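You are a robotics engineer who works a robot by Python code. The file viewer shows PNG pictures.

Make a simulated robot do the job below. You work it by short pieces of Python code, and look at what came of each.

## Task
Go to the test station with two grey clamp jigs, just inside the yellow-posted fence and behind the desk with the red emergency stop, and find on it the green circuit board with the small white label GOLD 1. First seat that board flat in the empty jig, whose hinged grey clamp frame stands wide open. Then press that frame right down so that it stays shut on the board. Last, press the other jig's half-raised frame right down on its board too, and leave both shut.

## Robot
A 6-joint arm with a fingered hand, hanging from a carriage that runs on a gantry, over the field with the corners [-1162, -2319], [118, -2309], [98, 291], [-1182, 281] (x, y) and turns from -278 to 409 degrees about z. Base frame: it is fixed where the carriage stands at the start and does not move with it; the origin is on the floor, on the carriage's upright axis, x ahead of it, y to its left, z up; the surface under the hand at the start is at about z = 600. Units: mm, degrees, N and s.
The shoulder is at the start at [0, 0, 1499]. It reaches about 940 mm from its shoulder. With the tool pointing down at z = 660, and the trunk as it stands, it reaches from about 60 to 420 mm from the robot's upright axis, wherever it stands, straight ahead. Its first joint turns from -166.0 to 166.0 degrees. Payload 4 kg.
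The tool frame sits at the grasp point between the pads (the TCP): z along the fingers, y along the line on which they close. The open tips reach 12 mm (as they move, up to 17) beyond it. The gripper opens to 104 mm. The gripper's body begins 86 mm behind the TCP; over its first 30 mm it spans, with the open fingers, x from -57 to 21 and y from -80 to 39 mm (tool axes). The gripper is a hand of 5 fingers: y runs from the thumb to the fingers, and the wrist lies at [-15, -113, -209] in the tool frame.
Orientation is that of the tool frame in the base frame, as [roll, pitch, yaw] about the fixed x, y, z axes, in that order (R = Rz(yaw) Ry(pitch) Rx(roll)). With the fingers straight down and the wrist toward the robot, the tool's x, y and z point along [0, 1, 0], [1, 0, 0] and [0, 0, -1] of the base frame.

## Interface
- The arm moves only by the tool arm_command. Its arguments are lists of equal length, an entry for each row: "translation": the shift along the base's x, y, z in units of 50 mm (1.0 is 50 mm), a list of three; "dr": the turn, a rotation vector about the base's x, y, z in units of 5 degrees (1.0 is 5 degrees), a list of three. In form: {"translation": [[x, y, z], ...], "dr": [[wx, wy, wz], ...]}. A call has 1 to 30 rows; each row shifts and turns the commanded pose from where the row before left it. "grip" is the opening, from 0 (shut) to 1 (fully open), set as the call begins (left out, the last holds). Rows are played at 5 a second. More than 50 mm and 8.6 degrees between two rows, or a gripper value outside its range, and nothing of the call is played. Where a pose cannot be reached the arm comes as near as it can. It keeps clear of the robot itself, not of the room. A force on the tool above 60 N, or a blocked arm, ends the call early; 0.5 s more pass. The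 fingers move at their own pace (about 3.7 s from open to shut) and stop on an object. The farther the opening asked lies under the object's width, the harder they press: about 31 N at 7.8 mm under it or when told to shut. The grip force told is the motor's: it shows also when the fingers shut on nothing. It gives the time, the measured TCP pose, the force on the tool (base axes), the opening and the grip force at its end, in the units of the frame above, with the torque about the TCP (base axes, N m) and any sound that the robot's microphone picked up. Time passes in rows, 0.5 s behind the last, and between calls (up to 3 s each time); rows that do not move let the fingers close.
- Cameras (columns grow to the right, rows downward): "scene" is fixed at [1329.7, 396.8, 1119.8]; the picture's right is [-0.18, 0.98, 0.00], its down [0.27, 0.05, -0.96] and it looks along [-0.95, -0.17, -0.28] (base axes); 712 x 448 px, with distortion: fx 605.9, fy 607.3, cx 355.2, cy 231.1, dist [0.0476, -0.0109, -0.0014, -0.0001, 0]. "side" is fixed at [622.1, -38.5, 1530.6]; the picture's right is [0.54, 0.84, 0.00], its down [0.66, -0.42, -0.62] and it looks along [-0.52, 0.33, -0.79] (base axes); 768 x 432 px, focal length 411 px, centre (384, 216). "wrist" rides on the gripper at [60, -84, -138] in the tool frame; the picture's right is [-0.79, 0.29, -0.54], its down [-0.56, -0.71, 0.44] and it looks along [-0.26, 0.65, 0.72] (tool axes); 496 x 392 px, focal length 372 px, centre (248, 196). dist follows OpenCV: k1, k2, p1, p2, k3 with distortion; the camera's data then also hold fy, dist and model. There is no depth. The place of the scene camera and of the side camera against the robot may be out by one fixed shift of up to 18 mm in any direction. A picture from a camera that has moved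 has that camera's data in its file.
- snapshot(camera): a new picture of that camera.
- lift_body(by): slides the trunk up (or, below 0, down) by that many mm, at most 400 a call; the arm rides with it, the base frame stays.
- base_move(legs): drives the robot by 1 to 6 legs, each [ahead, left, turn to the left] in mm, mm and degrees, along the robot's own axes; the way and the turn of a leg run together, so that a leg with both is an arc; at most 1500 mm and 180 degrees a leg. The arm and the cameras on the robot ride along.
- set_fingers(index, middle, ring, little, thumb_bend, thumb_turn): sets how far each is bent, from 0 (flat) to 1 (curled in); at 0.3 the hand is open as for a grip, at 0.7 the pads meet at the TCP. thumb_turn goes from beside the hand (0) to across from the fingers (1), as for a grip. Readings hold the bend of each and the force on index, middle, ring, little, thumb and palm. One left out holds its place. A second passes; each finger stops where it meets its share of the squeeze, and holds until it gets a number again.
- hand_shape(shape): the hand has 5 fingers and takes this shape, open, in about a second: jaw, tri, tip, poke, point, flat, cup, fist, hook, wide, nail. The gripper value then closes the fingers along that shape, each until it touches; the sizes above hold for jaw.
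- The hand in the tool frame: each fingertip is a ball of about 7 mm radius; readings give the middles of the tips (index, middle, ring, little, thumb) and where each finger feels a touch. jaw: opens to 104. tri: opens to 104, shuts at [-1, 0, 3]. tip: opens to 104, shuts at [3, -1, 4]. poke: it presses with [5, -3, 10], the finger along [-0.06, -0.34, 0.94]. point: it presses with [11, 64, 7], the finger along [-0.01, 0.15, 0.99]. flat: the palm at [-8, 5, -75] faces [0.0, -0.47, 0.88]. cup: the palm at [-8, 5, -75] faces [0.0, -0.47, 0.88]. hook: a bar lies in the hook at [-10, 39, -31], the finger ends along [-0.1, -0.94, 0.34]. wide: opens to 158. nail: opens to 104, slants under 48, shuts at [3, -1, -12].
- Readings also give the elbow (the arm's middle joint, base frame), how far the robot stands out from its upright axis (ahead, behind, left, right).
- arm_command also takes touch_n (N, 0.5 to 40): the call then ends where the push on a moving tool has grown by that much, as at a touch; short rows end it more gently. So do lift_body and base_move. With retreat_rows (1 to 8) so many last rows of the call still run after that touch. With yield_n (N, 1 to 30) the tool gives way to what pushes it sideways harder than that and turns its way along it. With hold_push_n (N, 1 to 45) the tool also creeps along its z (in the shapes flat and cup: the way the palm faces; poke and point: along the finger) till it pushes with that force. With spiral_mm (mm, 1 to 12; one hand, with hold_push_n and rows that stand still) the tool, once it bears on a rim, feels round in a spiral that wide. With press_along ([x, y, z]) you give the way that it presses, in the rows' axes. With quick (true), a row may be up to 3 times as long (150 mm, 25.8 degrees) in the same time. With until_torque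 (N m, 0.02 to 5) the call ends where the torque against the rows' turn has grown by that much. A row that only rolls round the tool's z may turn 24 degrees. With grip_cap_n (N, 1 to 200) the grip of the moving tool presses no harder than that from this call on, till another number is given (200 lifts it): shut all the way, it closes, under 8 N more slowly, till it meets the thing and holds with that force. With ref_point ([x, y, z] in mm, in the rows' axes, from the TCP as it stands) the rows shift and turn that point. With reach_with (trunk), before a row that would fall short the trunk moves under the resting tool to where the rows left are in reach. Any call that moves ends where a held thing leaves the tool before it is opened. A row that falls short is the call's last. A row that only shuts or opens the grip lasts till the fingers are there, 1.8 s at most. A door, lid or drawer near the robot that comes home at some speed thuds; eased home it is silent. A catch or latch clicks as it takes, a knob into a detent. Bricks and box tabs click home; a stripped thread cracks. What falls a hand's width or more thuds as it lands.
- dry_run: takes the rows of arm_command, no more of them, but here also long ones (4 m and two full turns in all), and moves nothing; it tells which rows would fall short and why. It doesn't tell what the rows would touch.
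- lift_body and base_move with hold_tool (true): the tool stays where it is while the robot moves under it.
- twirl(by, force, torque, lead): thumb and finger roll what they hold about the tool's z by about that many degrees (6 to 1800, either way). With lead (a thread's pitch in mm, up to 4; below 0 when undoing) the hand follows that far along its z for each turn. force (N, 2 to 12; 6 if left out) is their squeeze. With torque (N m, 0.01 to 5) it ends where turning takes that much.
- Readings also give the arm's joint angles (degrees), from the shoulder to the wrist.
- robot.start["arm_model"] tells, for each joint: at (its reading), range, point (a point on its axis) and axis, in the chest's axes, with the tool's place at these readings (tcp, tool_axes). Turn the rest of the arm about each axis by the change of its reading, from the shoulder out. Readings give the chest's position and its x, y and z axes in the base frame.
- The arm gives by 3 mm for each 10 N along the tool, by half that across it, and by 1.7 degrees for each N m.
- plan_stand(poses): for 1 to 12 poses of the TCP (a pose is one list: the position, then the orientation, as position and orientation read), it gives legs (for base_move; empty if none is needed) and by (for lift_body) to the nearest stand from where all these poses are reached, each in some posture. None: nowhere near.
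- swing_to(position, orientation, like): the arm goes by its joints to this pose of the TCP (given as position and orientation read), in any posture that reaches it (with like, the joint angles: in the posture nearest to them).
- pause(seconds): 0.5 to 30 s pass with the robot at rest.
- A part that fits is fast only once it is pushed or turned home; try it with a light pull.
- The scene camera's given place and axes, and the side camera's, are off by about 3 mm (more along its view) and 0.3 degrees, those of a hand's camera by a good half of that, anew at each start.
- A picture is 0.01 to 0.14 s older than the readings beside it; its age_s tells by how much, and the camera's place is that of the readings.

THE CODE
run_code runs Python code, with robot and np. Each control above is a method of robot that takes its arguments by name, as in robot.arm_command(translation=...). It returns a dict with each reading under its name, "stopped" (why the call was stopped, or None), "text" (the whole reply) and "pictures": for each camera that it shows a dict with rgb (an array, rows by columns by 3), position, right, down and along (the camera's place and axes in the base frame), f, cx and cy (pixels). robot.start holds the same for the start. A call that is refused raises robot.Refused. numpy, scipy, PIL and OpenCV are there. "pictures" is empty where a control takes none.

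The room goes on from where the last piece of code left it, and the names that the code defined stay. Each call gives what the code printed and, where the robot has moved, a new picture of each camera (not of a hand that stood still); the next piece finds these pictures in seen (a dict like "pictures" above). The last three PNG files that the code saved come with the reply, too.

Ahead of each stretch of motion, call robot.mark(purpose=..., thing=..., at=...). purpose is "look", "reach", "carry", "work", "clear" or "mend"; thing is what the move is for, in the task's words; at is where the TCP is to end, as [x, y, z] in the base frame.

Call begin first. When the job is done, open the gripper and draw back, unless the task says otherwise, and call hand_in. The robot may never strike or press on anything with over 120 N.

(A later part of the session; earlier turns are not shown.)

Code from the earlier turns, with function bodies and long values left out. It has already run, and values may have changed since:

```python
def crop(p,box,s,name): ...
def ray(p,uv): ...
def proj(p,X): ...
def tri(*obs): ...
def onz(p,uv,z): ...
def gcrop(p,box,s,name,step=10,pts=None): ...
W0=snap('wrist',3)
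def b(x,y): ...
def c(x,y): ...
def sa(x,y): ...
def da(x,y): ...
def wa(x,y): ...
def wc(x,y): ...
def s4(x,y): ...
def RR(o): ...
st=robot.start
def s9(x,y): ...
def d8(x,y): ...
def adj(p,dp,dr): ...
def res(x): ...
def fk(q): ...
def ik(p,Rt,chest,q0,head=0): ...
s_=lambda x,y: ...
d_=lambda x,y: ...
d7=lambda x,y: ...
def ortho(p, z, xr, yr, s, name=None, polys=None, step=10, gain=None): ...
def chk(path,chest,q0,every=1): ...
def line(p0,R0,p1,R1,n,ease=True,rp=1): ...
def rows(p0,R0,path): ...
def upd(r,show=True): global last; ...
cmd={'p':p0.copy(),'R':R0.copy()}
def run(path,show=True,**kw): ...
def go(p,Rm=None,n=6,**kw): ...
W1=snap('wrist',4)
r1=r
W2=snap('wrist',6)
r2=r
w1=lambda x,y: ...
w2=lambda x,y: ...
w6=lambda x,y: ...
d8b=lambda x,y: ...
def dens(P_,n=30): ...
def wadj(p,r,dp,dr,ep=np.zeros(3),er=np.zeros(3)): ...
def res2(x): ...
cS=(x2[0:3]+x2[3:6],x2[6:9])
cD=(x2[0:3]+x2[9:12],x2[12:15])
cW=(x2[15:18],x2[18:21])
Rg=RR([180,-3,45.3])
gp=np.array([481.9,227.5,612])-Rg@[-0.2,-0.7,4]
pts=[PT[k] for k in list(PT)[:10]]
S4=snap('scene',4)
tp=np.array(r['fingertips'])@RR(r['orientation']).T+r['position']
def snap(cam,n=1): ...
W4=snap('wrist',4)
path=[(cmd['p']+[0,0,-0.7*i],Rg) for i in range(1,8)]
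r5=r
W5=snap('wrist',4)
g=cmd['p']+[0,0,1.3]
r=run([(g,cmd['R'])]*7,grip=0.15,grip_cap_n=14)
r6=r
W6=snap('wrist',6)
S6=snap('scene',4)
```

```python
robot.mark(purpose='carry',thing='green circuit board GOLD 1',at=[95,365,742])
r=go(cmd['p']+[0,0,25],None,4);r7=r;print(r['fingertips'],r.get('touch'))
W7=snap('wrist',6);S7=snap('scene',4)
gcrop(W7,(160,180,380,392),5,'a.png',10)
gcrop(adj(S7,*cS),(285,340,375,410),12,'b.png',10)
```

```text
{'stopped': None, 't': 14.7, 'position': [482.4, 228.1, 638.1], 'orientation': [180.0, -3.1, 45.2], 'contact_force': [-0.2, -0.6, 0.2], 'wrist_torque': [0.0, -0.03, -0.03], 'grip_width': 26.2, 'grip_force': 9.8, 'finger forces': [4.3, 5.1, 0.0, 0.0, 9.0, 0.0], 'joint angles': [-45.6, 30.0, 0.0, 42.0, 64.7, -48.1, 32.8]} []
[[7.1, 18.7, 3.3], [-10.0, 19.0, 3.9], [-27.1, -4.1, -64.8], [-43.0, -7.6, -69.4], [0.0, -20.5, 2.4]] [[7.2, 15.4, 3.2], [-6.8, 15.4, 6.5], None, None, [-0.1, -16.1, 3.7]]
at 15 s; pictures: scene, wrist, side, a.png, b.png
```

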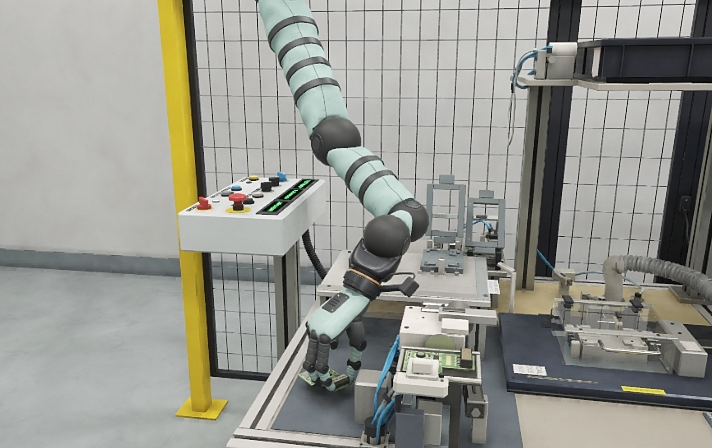

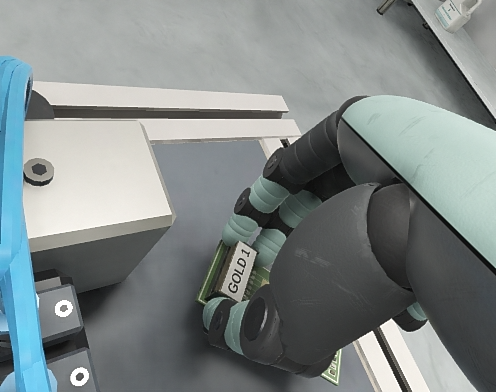

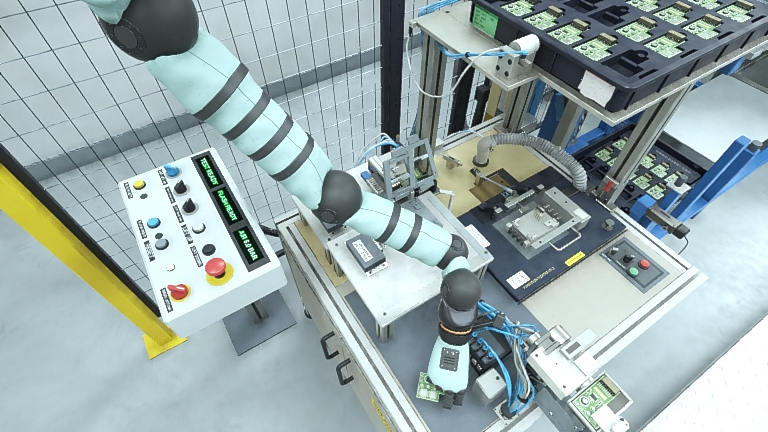

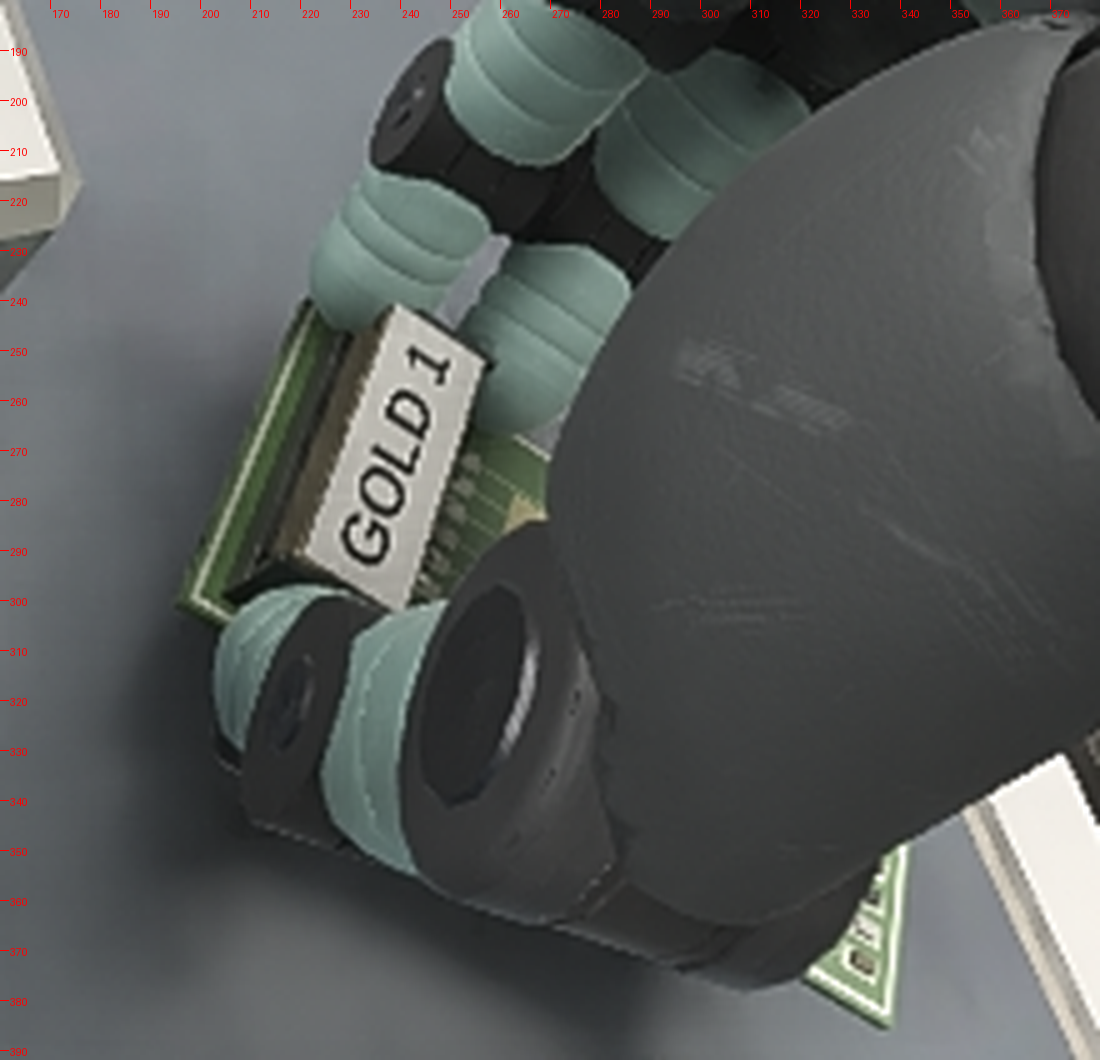

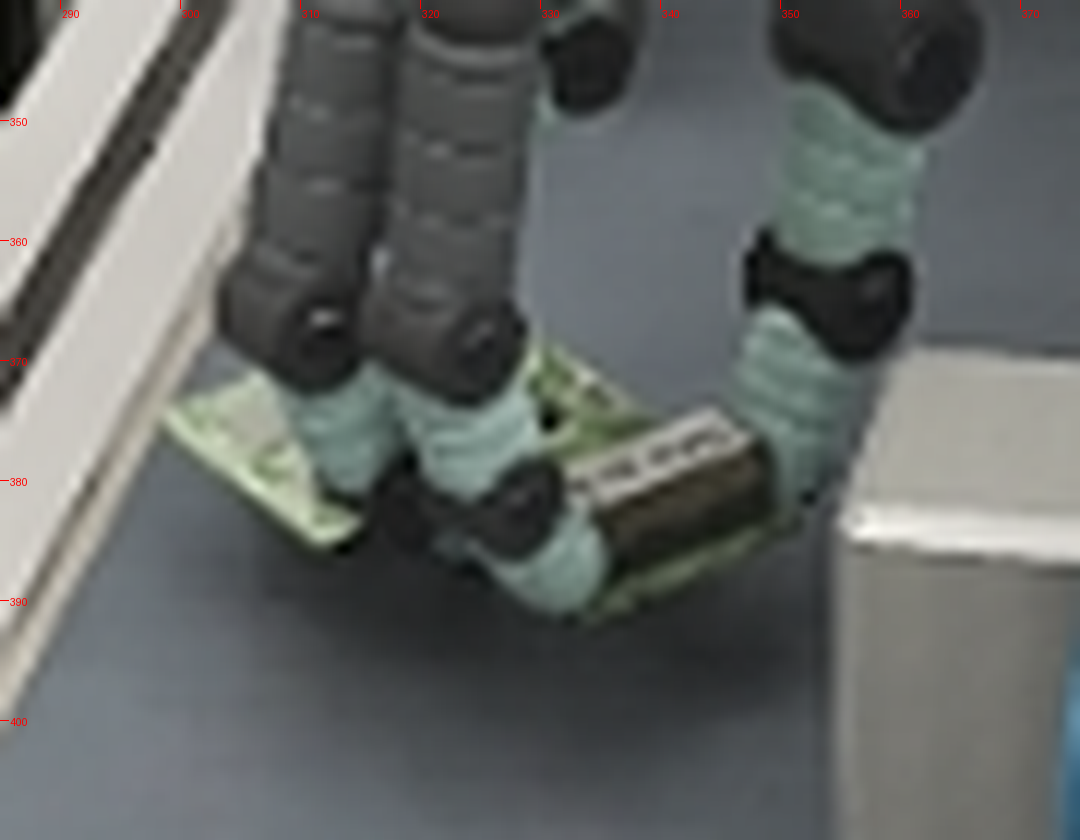

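```python
W7b=snap('wrist',8)
print(np.abs(W7b['rgb'].astype(int)-W7['rgb'])[345:390,315:350].mean(), np.abs(W7b['rgb'].astype(int)-r7['pictures']['wrist']['rgb'])[345:390,315:350].mean(),W7b['r'])
gcrop(W7b,(188,232,278,312),12,'a.png',5)
gcrop(W7b,(310,335,360,392),14,'b.png',5)
gcrop(W5,(188,232,368,392),6,'c.png',10)
```

```text
Traceback (most recent call last):
  File "code20", line 3, in <module>
    print(np.abs(W7b['rgb'].astype(int)-W7['rgb'])[345:390,315:350].mean(), np.abs(W7b['rgb'].astype(int)-r7['pictures']['wrist']['rgb'])[345:390,315:350].mean(),W7b['r'])
                                                                                                          ~~~~~~~~~~~~~~^^^^^^^^^
KeyError: 'wrist'
at 15 s; pictures: none, as the robot has not moved
```

```python
print(np.abs(W7b['rgb'].astype(int)-W7['rgb'])[345:390,315:350].mean(),W7b['r'],r7['pictures'].keys())
gcrop(W7b,(188,232,278,312),12,'a.png',5)
gcrop(W7b,(310,335,360,392),14,'b.png',5)
gcrop(W5,(188,232,368,392),6,'c.png',10)
```

```text
2.3944973544973545 {'stopped': None, 'text': 'taken', 'taken': ''} dict_keys([])
at 15 s; pictures: a.png, b.png, c.png
```

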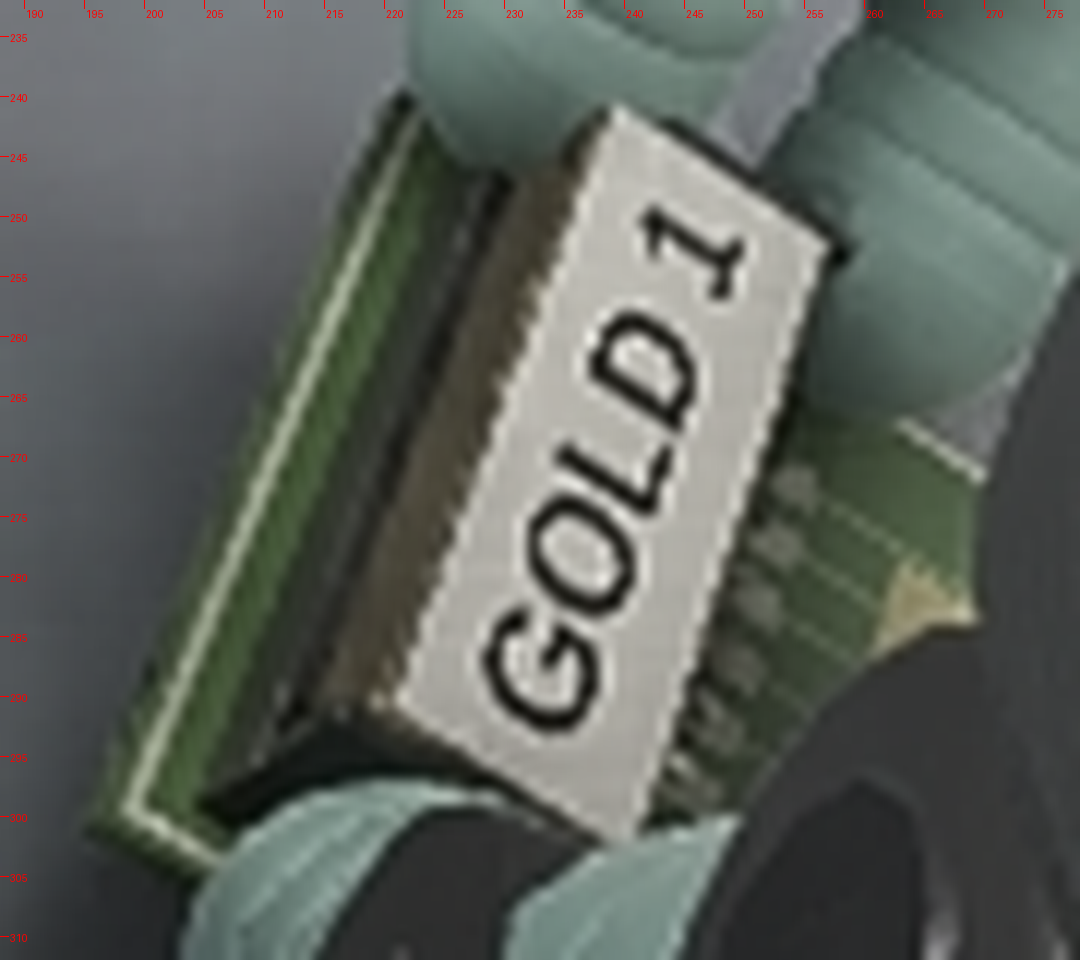

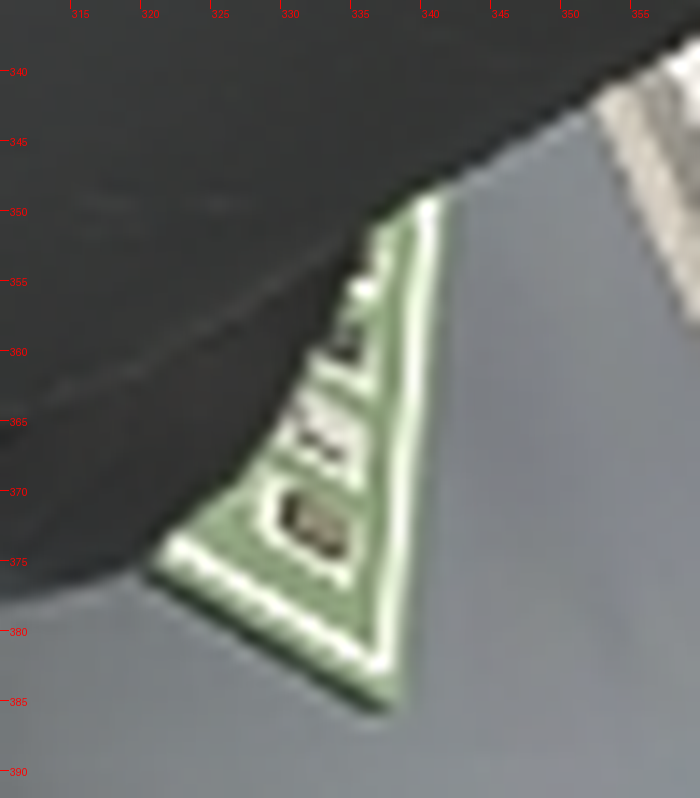

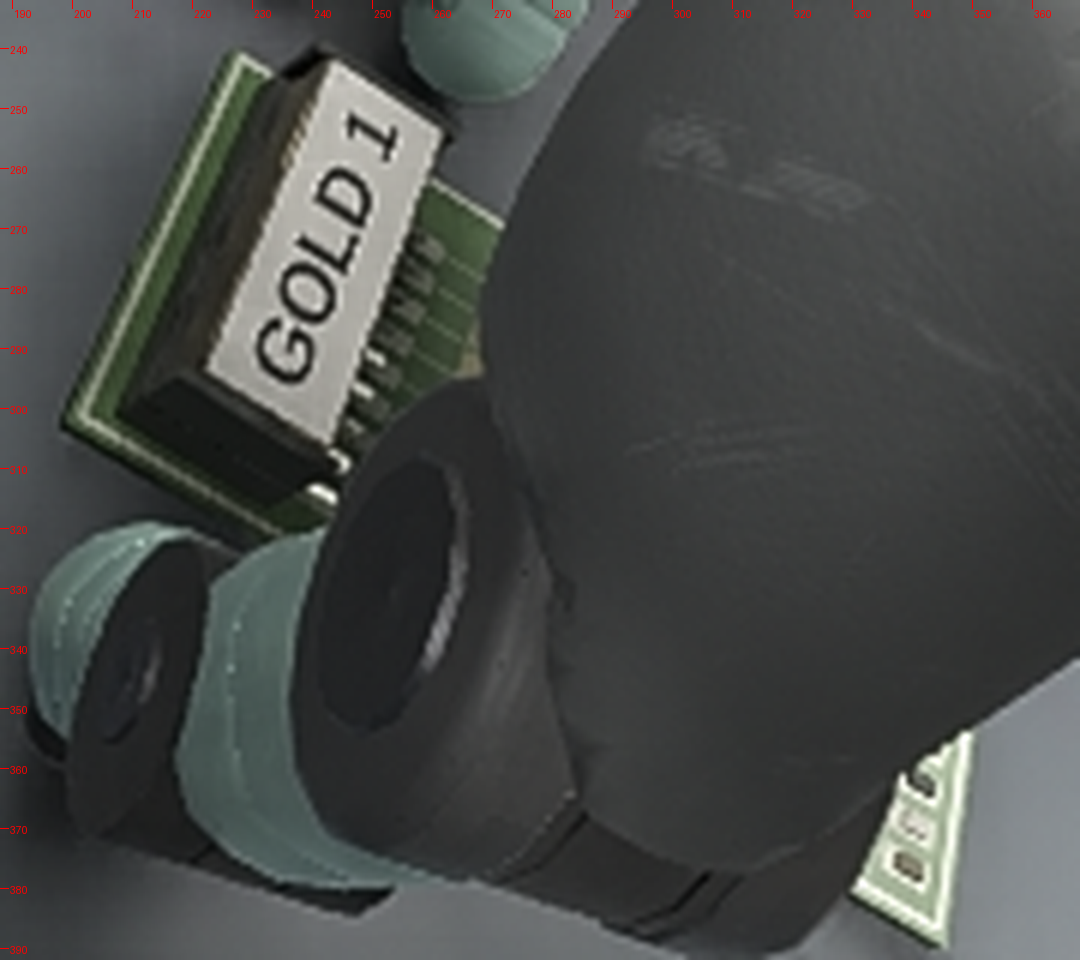

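```python
r=go(cmd['p']+[0,0,20],None,4,grip=0.1,grip_cap_n=20);print(r['fingertips'],r.get('touch'))
W8=snap('wrist',4)
gcrop(W8,(160,180,380,392),5,'a.png',10)
if r['stopped'] is None and r['grip_width']>23 and r['grip_force']>8:
    r=upd(robot.lift_body(by=170)); cmd['p']=cmd['p']+[0,0,170]; print(r['chest position'],r['fingertips'],r.get('touch'))
    W9=snap('wrist',6);S9=snap('scene',6);D9=snap('side',6);r9=r
    gcrop(W9,(160,180,380,392),5,'b.png',10)
```

```text
{'stopped': None, 't': 15.9, 'position': [481.5, 228.0, 658.6], 'orientation': [180.0, -3.1, 45.2], 'contact_force': [0.6, -0.1, -0.8], 'wrist_torque': [0.03, -0.02, 0.0], 'grip_width': 25.0, 'grip_force': 13.9, 'finger forces': [6.3, 6.7, 0.1, 0.1, 12.9, 0.0], 'joint angles': [-45.9, 29.4, 0.0, 47.2, 70.0, -50.0, 26.2]} []
[[7.1, 18.7, 3.3], [-10.0, 17.5, 4.1], [-27.1, -4.1, -64.8], [-43.0, -7.6, -69.4], [-0.6, -22.0, 3.0]] [[6.9, 13.2, 3.9], [-8.6, 15.2, 8.3], None, None, [-0.1, -17.0, 2.9]]
{'stopped': None, 't': 18.6, 'position': [482.2, 227.6, 827.0], 'orientation': [179.9, -3.1, 45.2], 'contact_force': [-0.5, 0.3, 0.2], 'wrist_torque': [-0.02, -0.02, -0.02], 'grip_width': 24.6, 'grip_force': 14.0, 'finger forces': [6.6, 6.6, 0.0, 0.0, 13.3, 0.0], 'joint angles': [-45.9, 29.5, 0.0, 47.1, 70.0, -50.0, 26.2]} []
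[-0.2, -0.3, 1444.4] [[7.1, 18.7, 3.3], [-10.0, 17.5, 4.1], [-27.1, -4.1, -64.8], [-43.0, -7.6, -69.4], [-0.2, -21.6, 3.5]] [[6.4, 15.8, 3.5], [-8.4, 14.9, 8.6], None, None, [-0.4, -16.9, 3.2]]
at 19 s; pictures: scene, wrist, side, a.png, b.png
```

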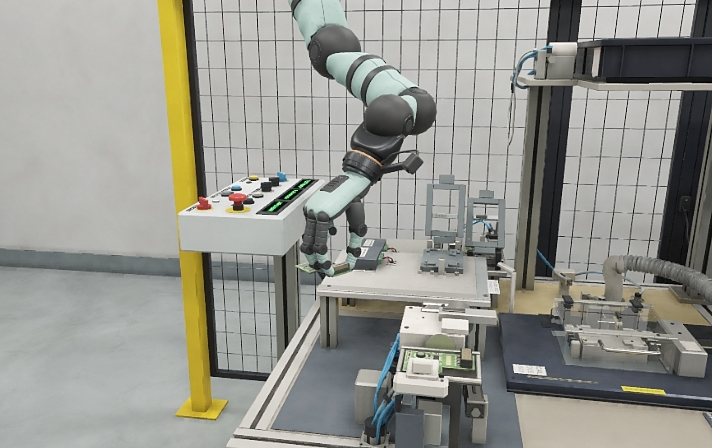

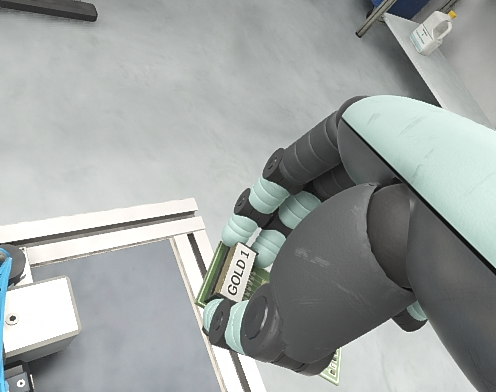

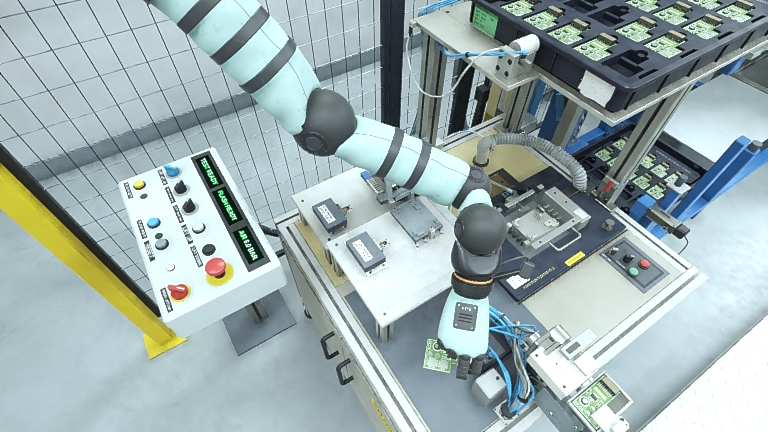

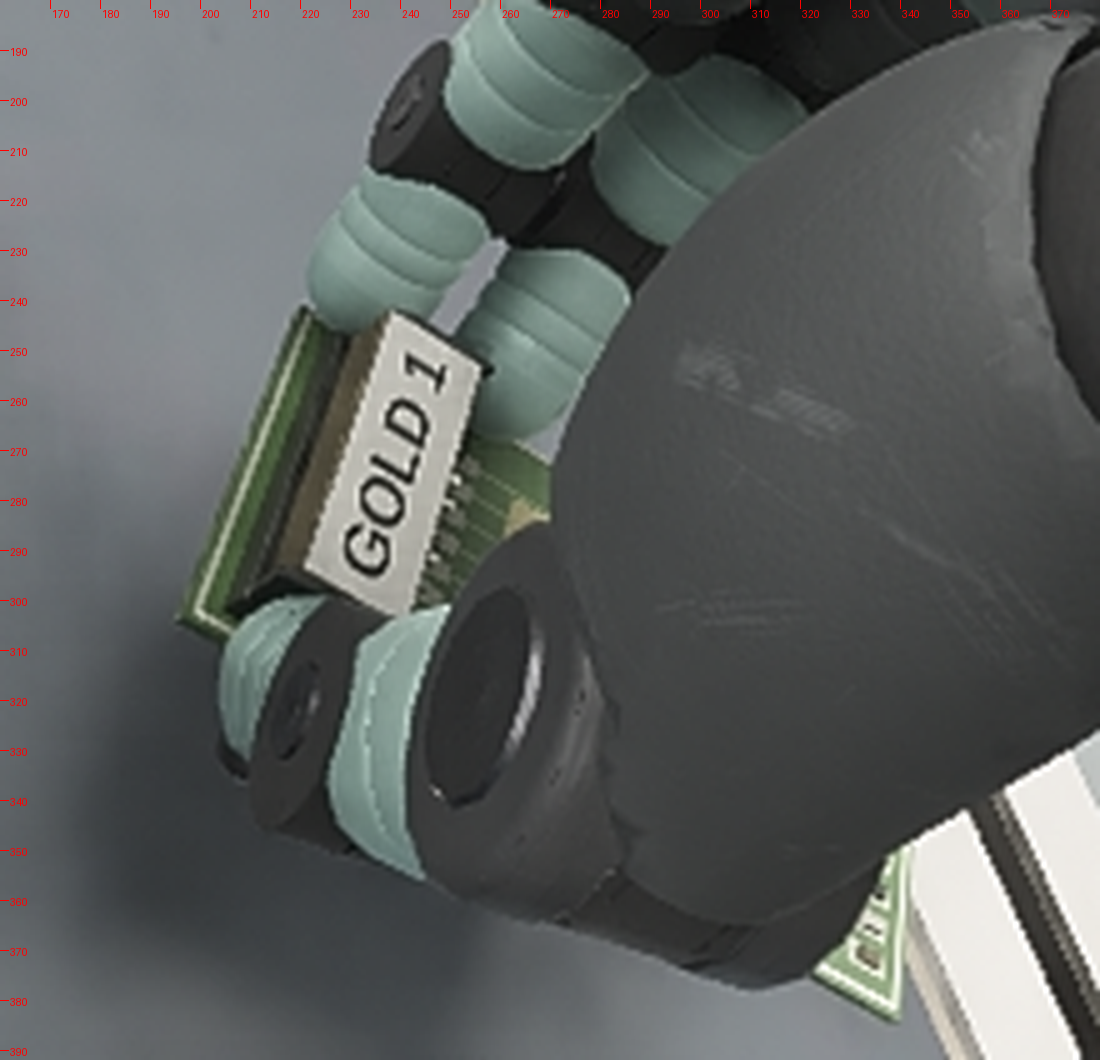

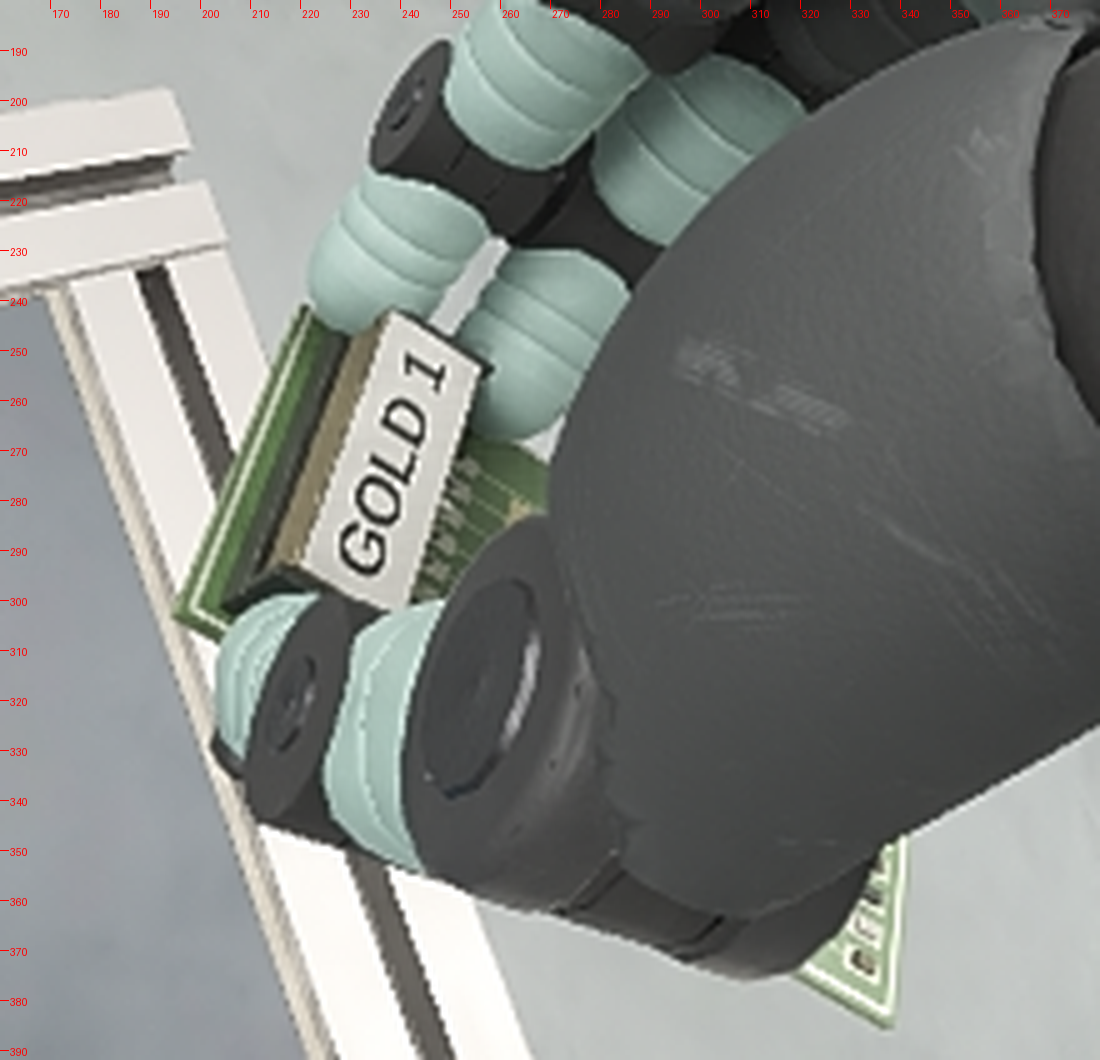

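```python
Rt0=RR(st['orientation']); 
WT={k:Rt0.T@np.array(W0[k]) for k in('right','down','along')}; WT['position']=Rt0.T@(W0['position']-np.array(st['position'])); WT.update(f=W0['f'],cx=248.,cy=196.)
print(WT)
for Wk,rk in((W1,r1),(W2,r2),(W5,r5),(W6,r6),(W9,r9)):
    Rk=RR(rk['orientation']);print(Rk.T@(Wk['position']-np.array(rk['position'])),Rk.T@Wk['along']*100,Rk.T@Wk['right']*100)
def wcam(p,Rm):
    q=dict(WT); q['position']=np.array(p)+Rm@WT['position']
    for k in('right','down','along'): q[k]=Rm@WT[k]
    return q
Rj=RR([180,-3,181])
nest=np.array([[80,340,730],[80,406,730],[178,406,730],[178,340,730]])
for p in ([175,365,800],[190,360,810],[200,350,810],[180,350,820],[150,365,790],[120,365,775]):
    print(p,proj(wcam(p,Rj),nest).round(0).tolist())
path=line(cmd['p'],cmd['R'],[190,355,812],Rj,22)
chk(path,[0,0,1444],r9['joint angles'],2)
print(robot.dry_run(**rows(cmd['p'],cmd['R'],path))['text'])
```

```text
{'right': array([-0.79,  0.29, -0.54]), 'down': array([-0.56, -0.7 ,  0.44]), 'along': array([-0.25,  0.65,  0.72]), 'position': array([  60.34,  -82.25, -140.84]), 'f': 371.5, 'cx': 248.0, 'cy': 196.0}
[  60.74  -83.16 -139.98] [-26.06  64.61  71.73] [-78.91  28.56 -54.39]
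[  59.28  -83.77 -140.99] [-25.77  64.79  71.67] [-78.8   28.83 -54.41]
[  60.08  -83.44 -140.6 ] [-25.7   64.67  71.81] [-78.83  28.95 -54.28]
[  61.76  -82.87 -142.15] [-25.92  64.54  71.84] [-78.93  28.71 -54.28]
[  61.79  -83.64 -140.61] [-25.79  64.63  71.81] [-78.81  28.92 -54.33]
[175, 365, 800] [[-2.0, 267.0], [78.0, 179.0], [211.0, 261.0], [167.0, 357.0]]
[190, 360, 810] [[-22.0, 251.0], [59.0, 169.0], [189.0, 249.0], [142.0, 339.0]]
[200, 350, 810] [[-26.0, 226.0], [54.0, 150.0], [183.0, 230.0], [136.0, 315.0]]
[180, 350, 820] [[9.0, 253.0], [80.0, 175.0], [201.0, 250.0], [160.0, 335.0]]
[150, 365, 790] [[47.0, 286.0], [118.0, 194.0], [249.0, 275.0], [212.0, 375.0]]
[120, 365, 775] [[108.0, 309.0], [169.0, 210.0], [298.0, 291.0], [271.0, 397.0]]
[475. 230. 828.] [-47.  27.   0.  52.  70. -50.  23.] err 0.0 elb [ 140.  148. 1126.] w [ 301.  318. 1041.] [ 372.  286. 1035.] cam [446. 326. 969.]
[456. 239. 827.] [-48.  21.   0.  62.  68. -50.  16.] err 0.0 elb [ 112.  125. 1106.] w [ 271.  304. 1038.] [ 345.  278. 1034.] cam [412. 329. 967.]
[430. 250. 825.] [-50.  14.   0.  73.  62. -51.  10.] err 0.0 elb [  81.   96. 1088.] w [ 238.  282. 1035.] [ 314.  266. 1033.] cam [369. 329. 966.]
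[401. 263. 824.] [-51.   7.   0.  82.  53. -52.   7.] err 0.0 elb [  52.   63. 1075.] w [ 206.  253. 1032.] [ 285.  251. 1031.] cam [324. 325. 964.]
[370. 277. 822.] [-50.   0.   0.  89.  38. -53.   5.] err 0.0 elb [  26.   31. 1068.] w [ 183.  220. 1030.] [ 260.  236. 1030.] cam [279. 317. 963.]
[336. 291. 820.] [-47.  -4.   0.  94.  20. -53.   5.] err 0.0 elb [   6.    6. 1066.] w [ 172.  187. 1028.] [ 242.  223. 1028.] cam [238. 307. 961.]
[303. 305. 818.] [-43.  -7.   0.  97.   1. -52.   5.] err 0.0 elb [  -7.   -6. 1066.] w [ 172.  162. 1027.] [ 230.  214. 1026.] cam [204. 294. 959.]
[272. 319. 817.] [-39.  -7.   0.  97. -18. -52.   4.] err 0.0 elb [  -9.   -7. 1066.] w [ 181.  148. 1026.] [ 224.  213. 1025.] cam [179. 284. 957.]
[243. 332. 815.] [-37.  -6.   0.  95. -33. -52.   4.] err 0.0 elb [  -3.   -2. 1066.] w [ 194.  144. 1024.] [ 221.  217. 1023.] cam [161. 276. 956.]
[217. 343. 814.] [-36.  -4.   0.  93. -45. -52.   3.] err 0.0 elb [   9.    6. 1066.] w [ 207.  149. 1023.] [ 220.  227. 1022.] cam [149. 271. 954.]
[198. 352. 812.] [-36.  -2.   0.  90. -53. -52.   3.] err 0.0 elb [  20.   15. 1067.] w [ 218.  159. 1022.] [ 219.  237. 1021.] cam [141. 270. 953.]
[190. 355. 812.] [-36.  -1.   0.  89. -56. -52.   2.] err 0.0 elb [  25.   19. 1068.] w [ 222.  164. 1022.] [ 218.  242. 1020.] cam [139. 270. 953.]
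every row is in reach
fingertips at the last pose, as now bent (base frame): [[182.0, 375.0, 808.0], [199.0, 374.0, 807.0], [220.0, 353.0, 875.0], [236.0, 350.0, 879.0], [190.0, 334.0, 809.0]]
at 19 s; pictures: scene, wrist, side
```

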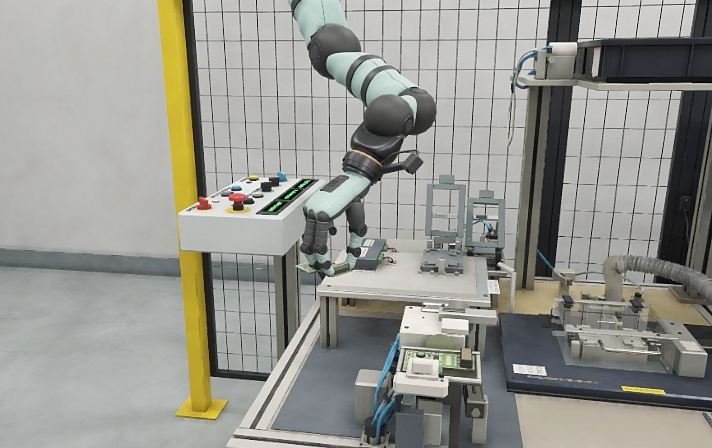

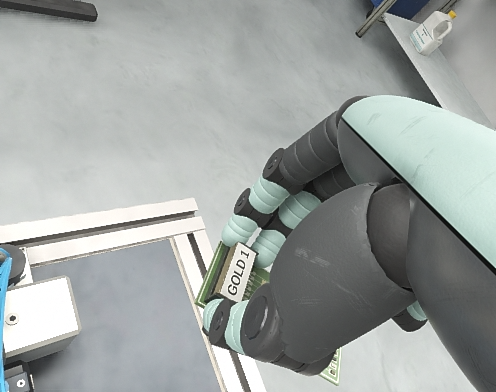

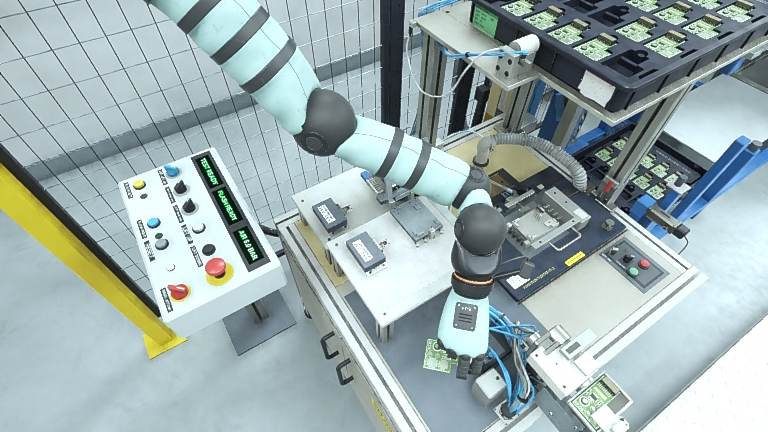

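```python
Rj=RR([180,0,181])
print(proj(wcam([180,355,812],Rj),nest).round(0).tolist())
r=go([180,355,812],Rj,22);r10=r;print(r['fingertips'])
_=snap('side',2)
W10=snap('wrist',8);S10=snap('scene',8);D10=snap('side',8)
gcrop(W10,(0,130,260,392),4.5,'a.png',10)
gcrop(adj(S10,*cS),(395,165,505,285),9,'b.png',10)
gcrop(adj(D10,*cD),(380,150,500,270),9,'c.png',10)
```

```text
[[-4.0, 247.0], [73.0, 166.0], [198.0, 248.0], [154.0, 337.0]]
{'stopped': None, 't': 23.4, 'position': [178.3, 355.6, 811.2], 'orientation': [-179.9, 0.0, -179.1], 'contact_force': [0.0, -0.1, -0.6], 'wrist_torque': [0.01, -0.03, -0.02], 'grip_width': 24.6, 'grip_force': 19.9, 'finger forces': [9.7, 10.0, 0.0, 0.1, 19.7, 0.0], 'joint angles': [-40.2, -4.2, 0.0, 92.8, -49.3, -52.3, -1.7]} []
[[7.1, 18.7, 3.3], [-10.0, 17.5, 4.1], [-27.1, -4.1, -64.8], [-43.0, -7.6, -69.4], [0.2, -21.1, 1.9]]
at 23 s; pictures: scene, wrist, side, a.png, b.png, c.png
```

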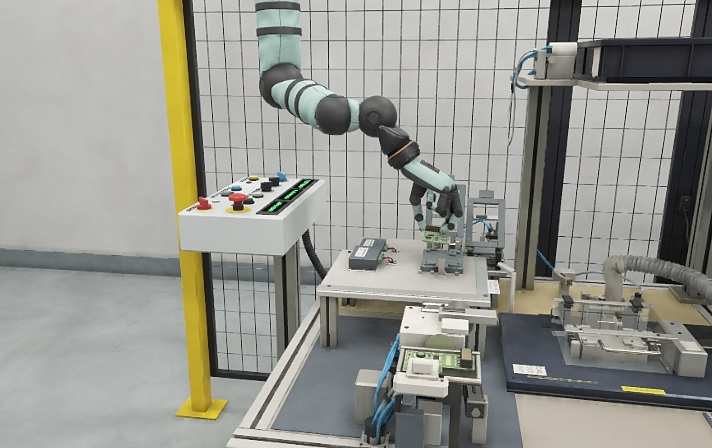

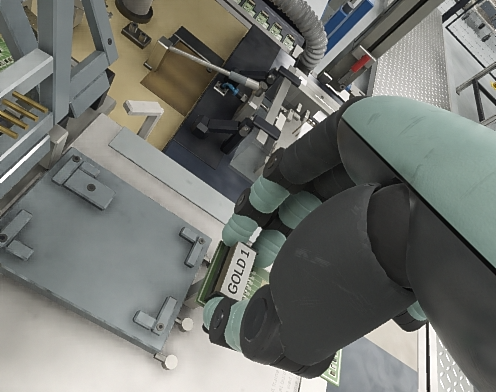

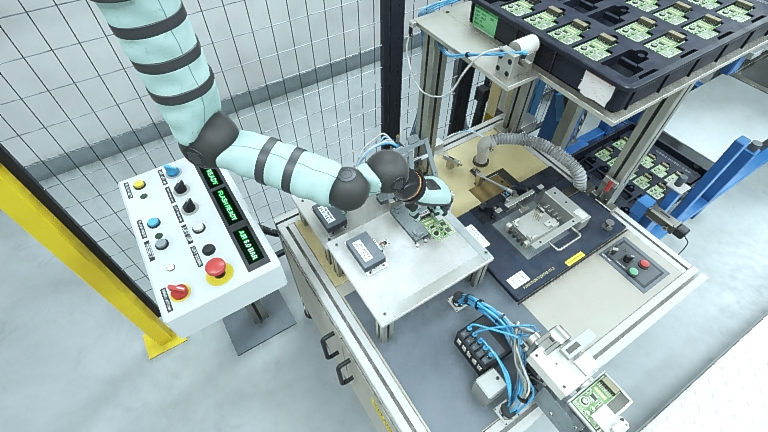

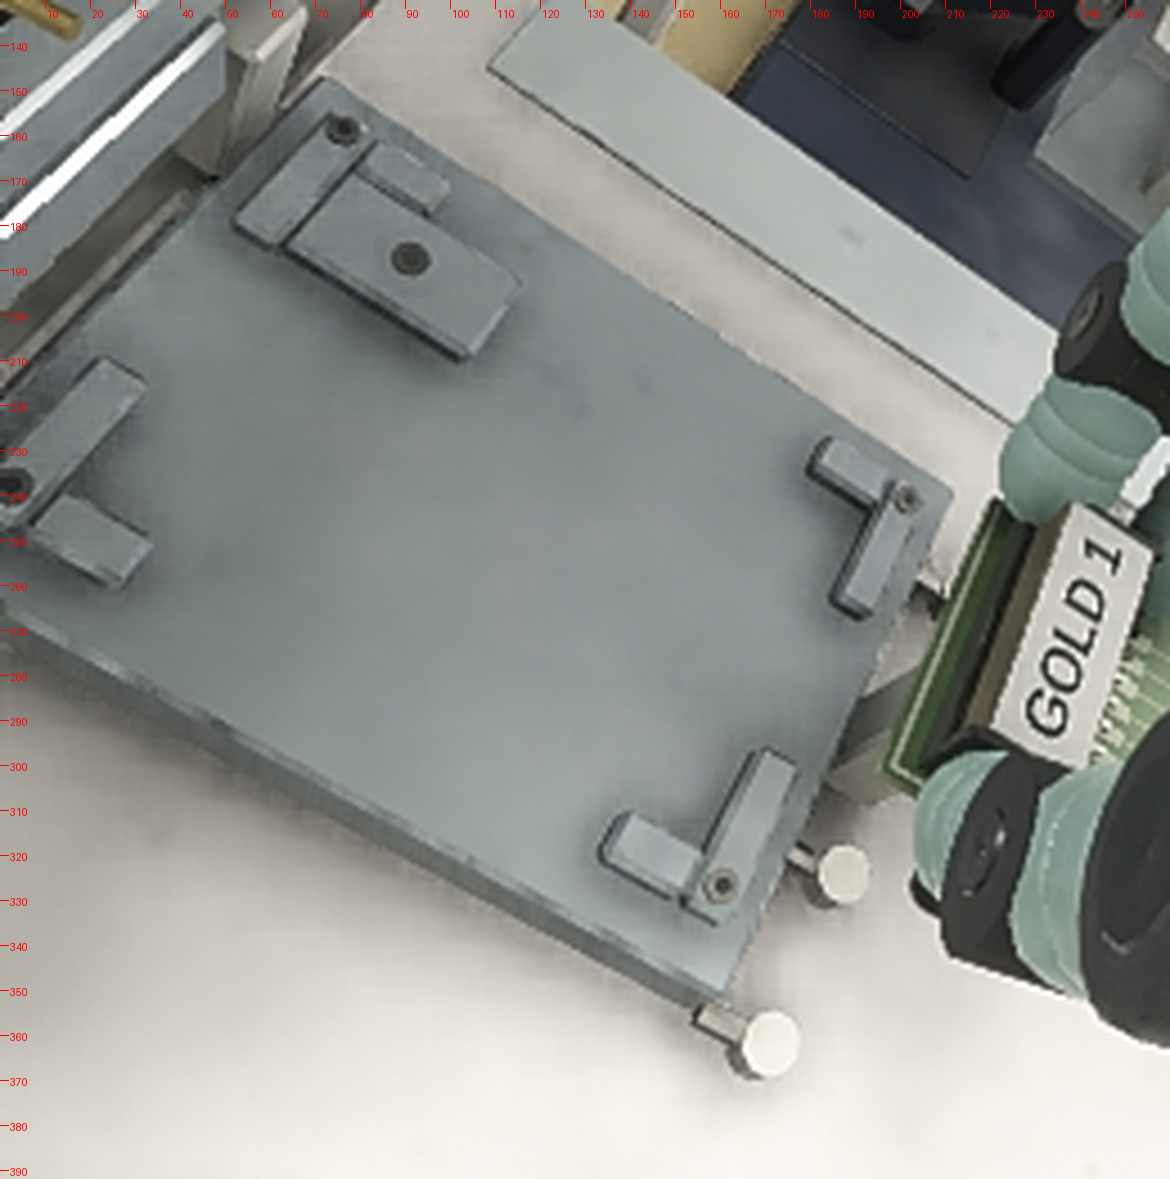

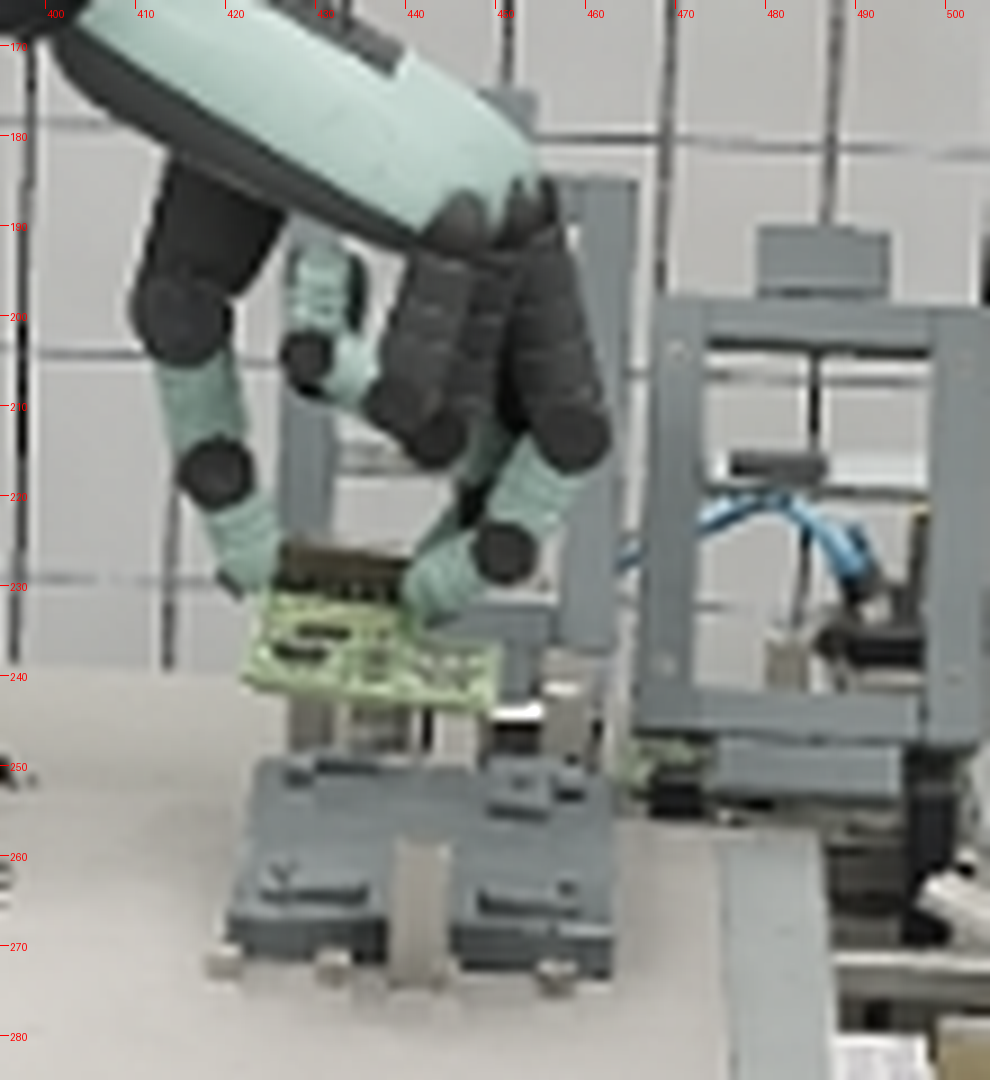

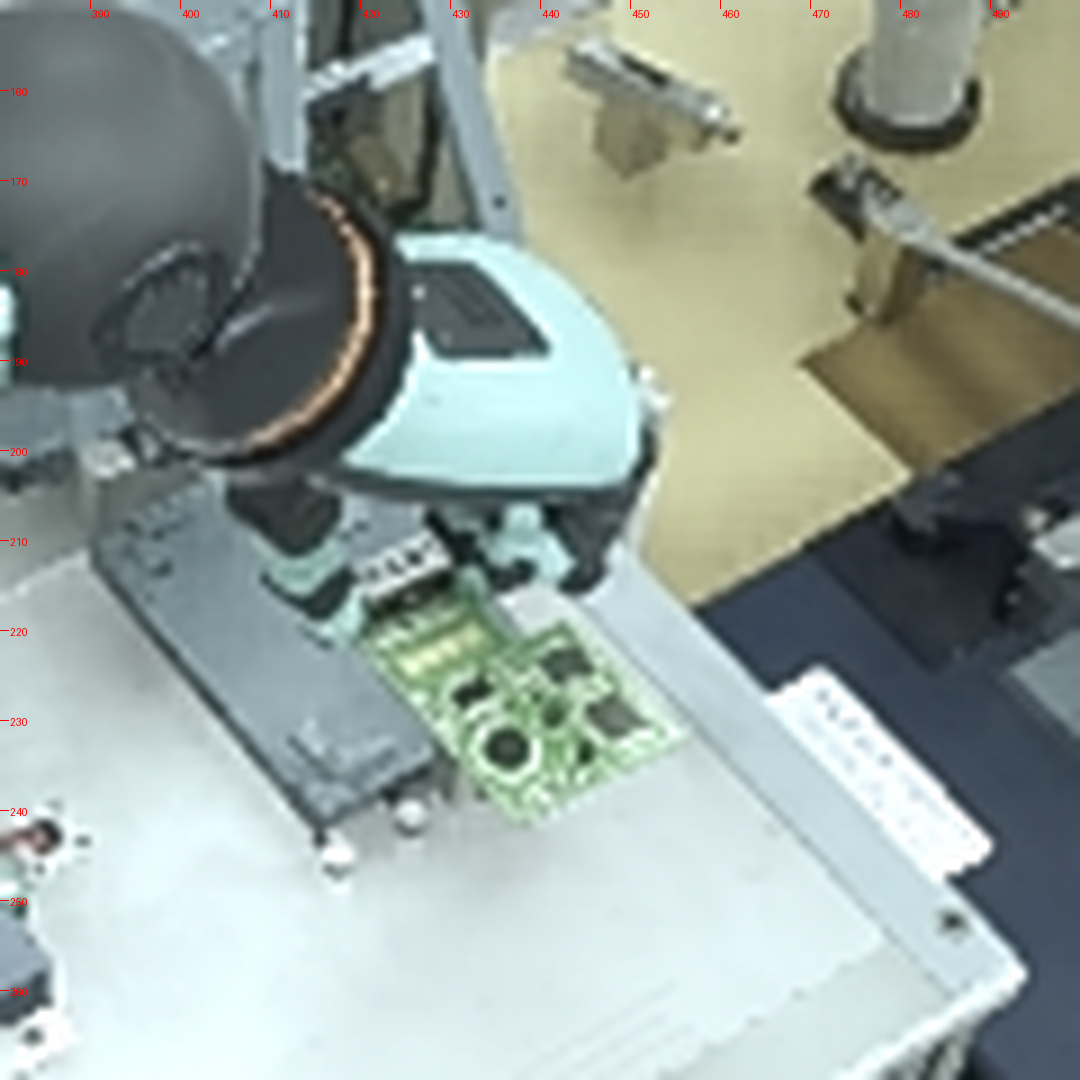

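```python
print(W10['position'],RR(r10['orientation']).T@(W10['position']-r10['position']))
gcrop(W10,(0,0,180,180),6,'a.png',10)
gcrop(W10,(188,232,368,392),6,'b.png',10)
ortho(W10,732,(60,205),(315,430),8,'c.png')
```

```text
[119.2 271.4 952.5] [  60.42  -83.51 -141.15]
at 23 s; pictures: a.png, b.png, c.png
```

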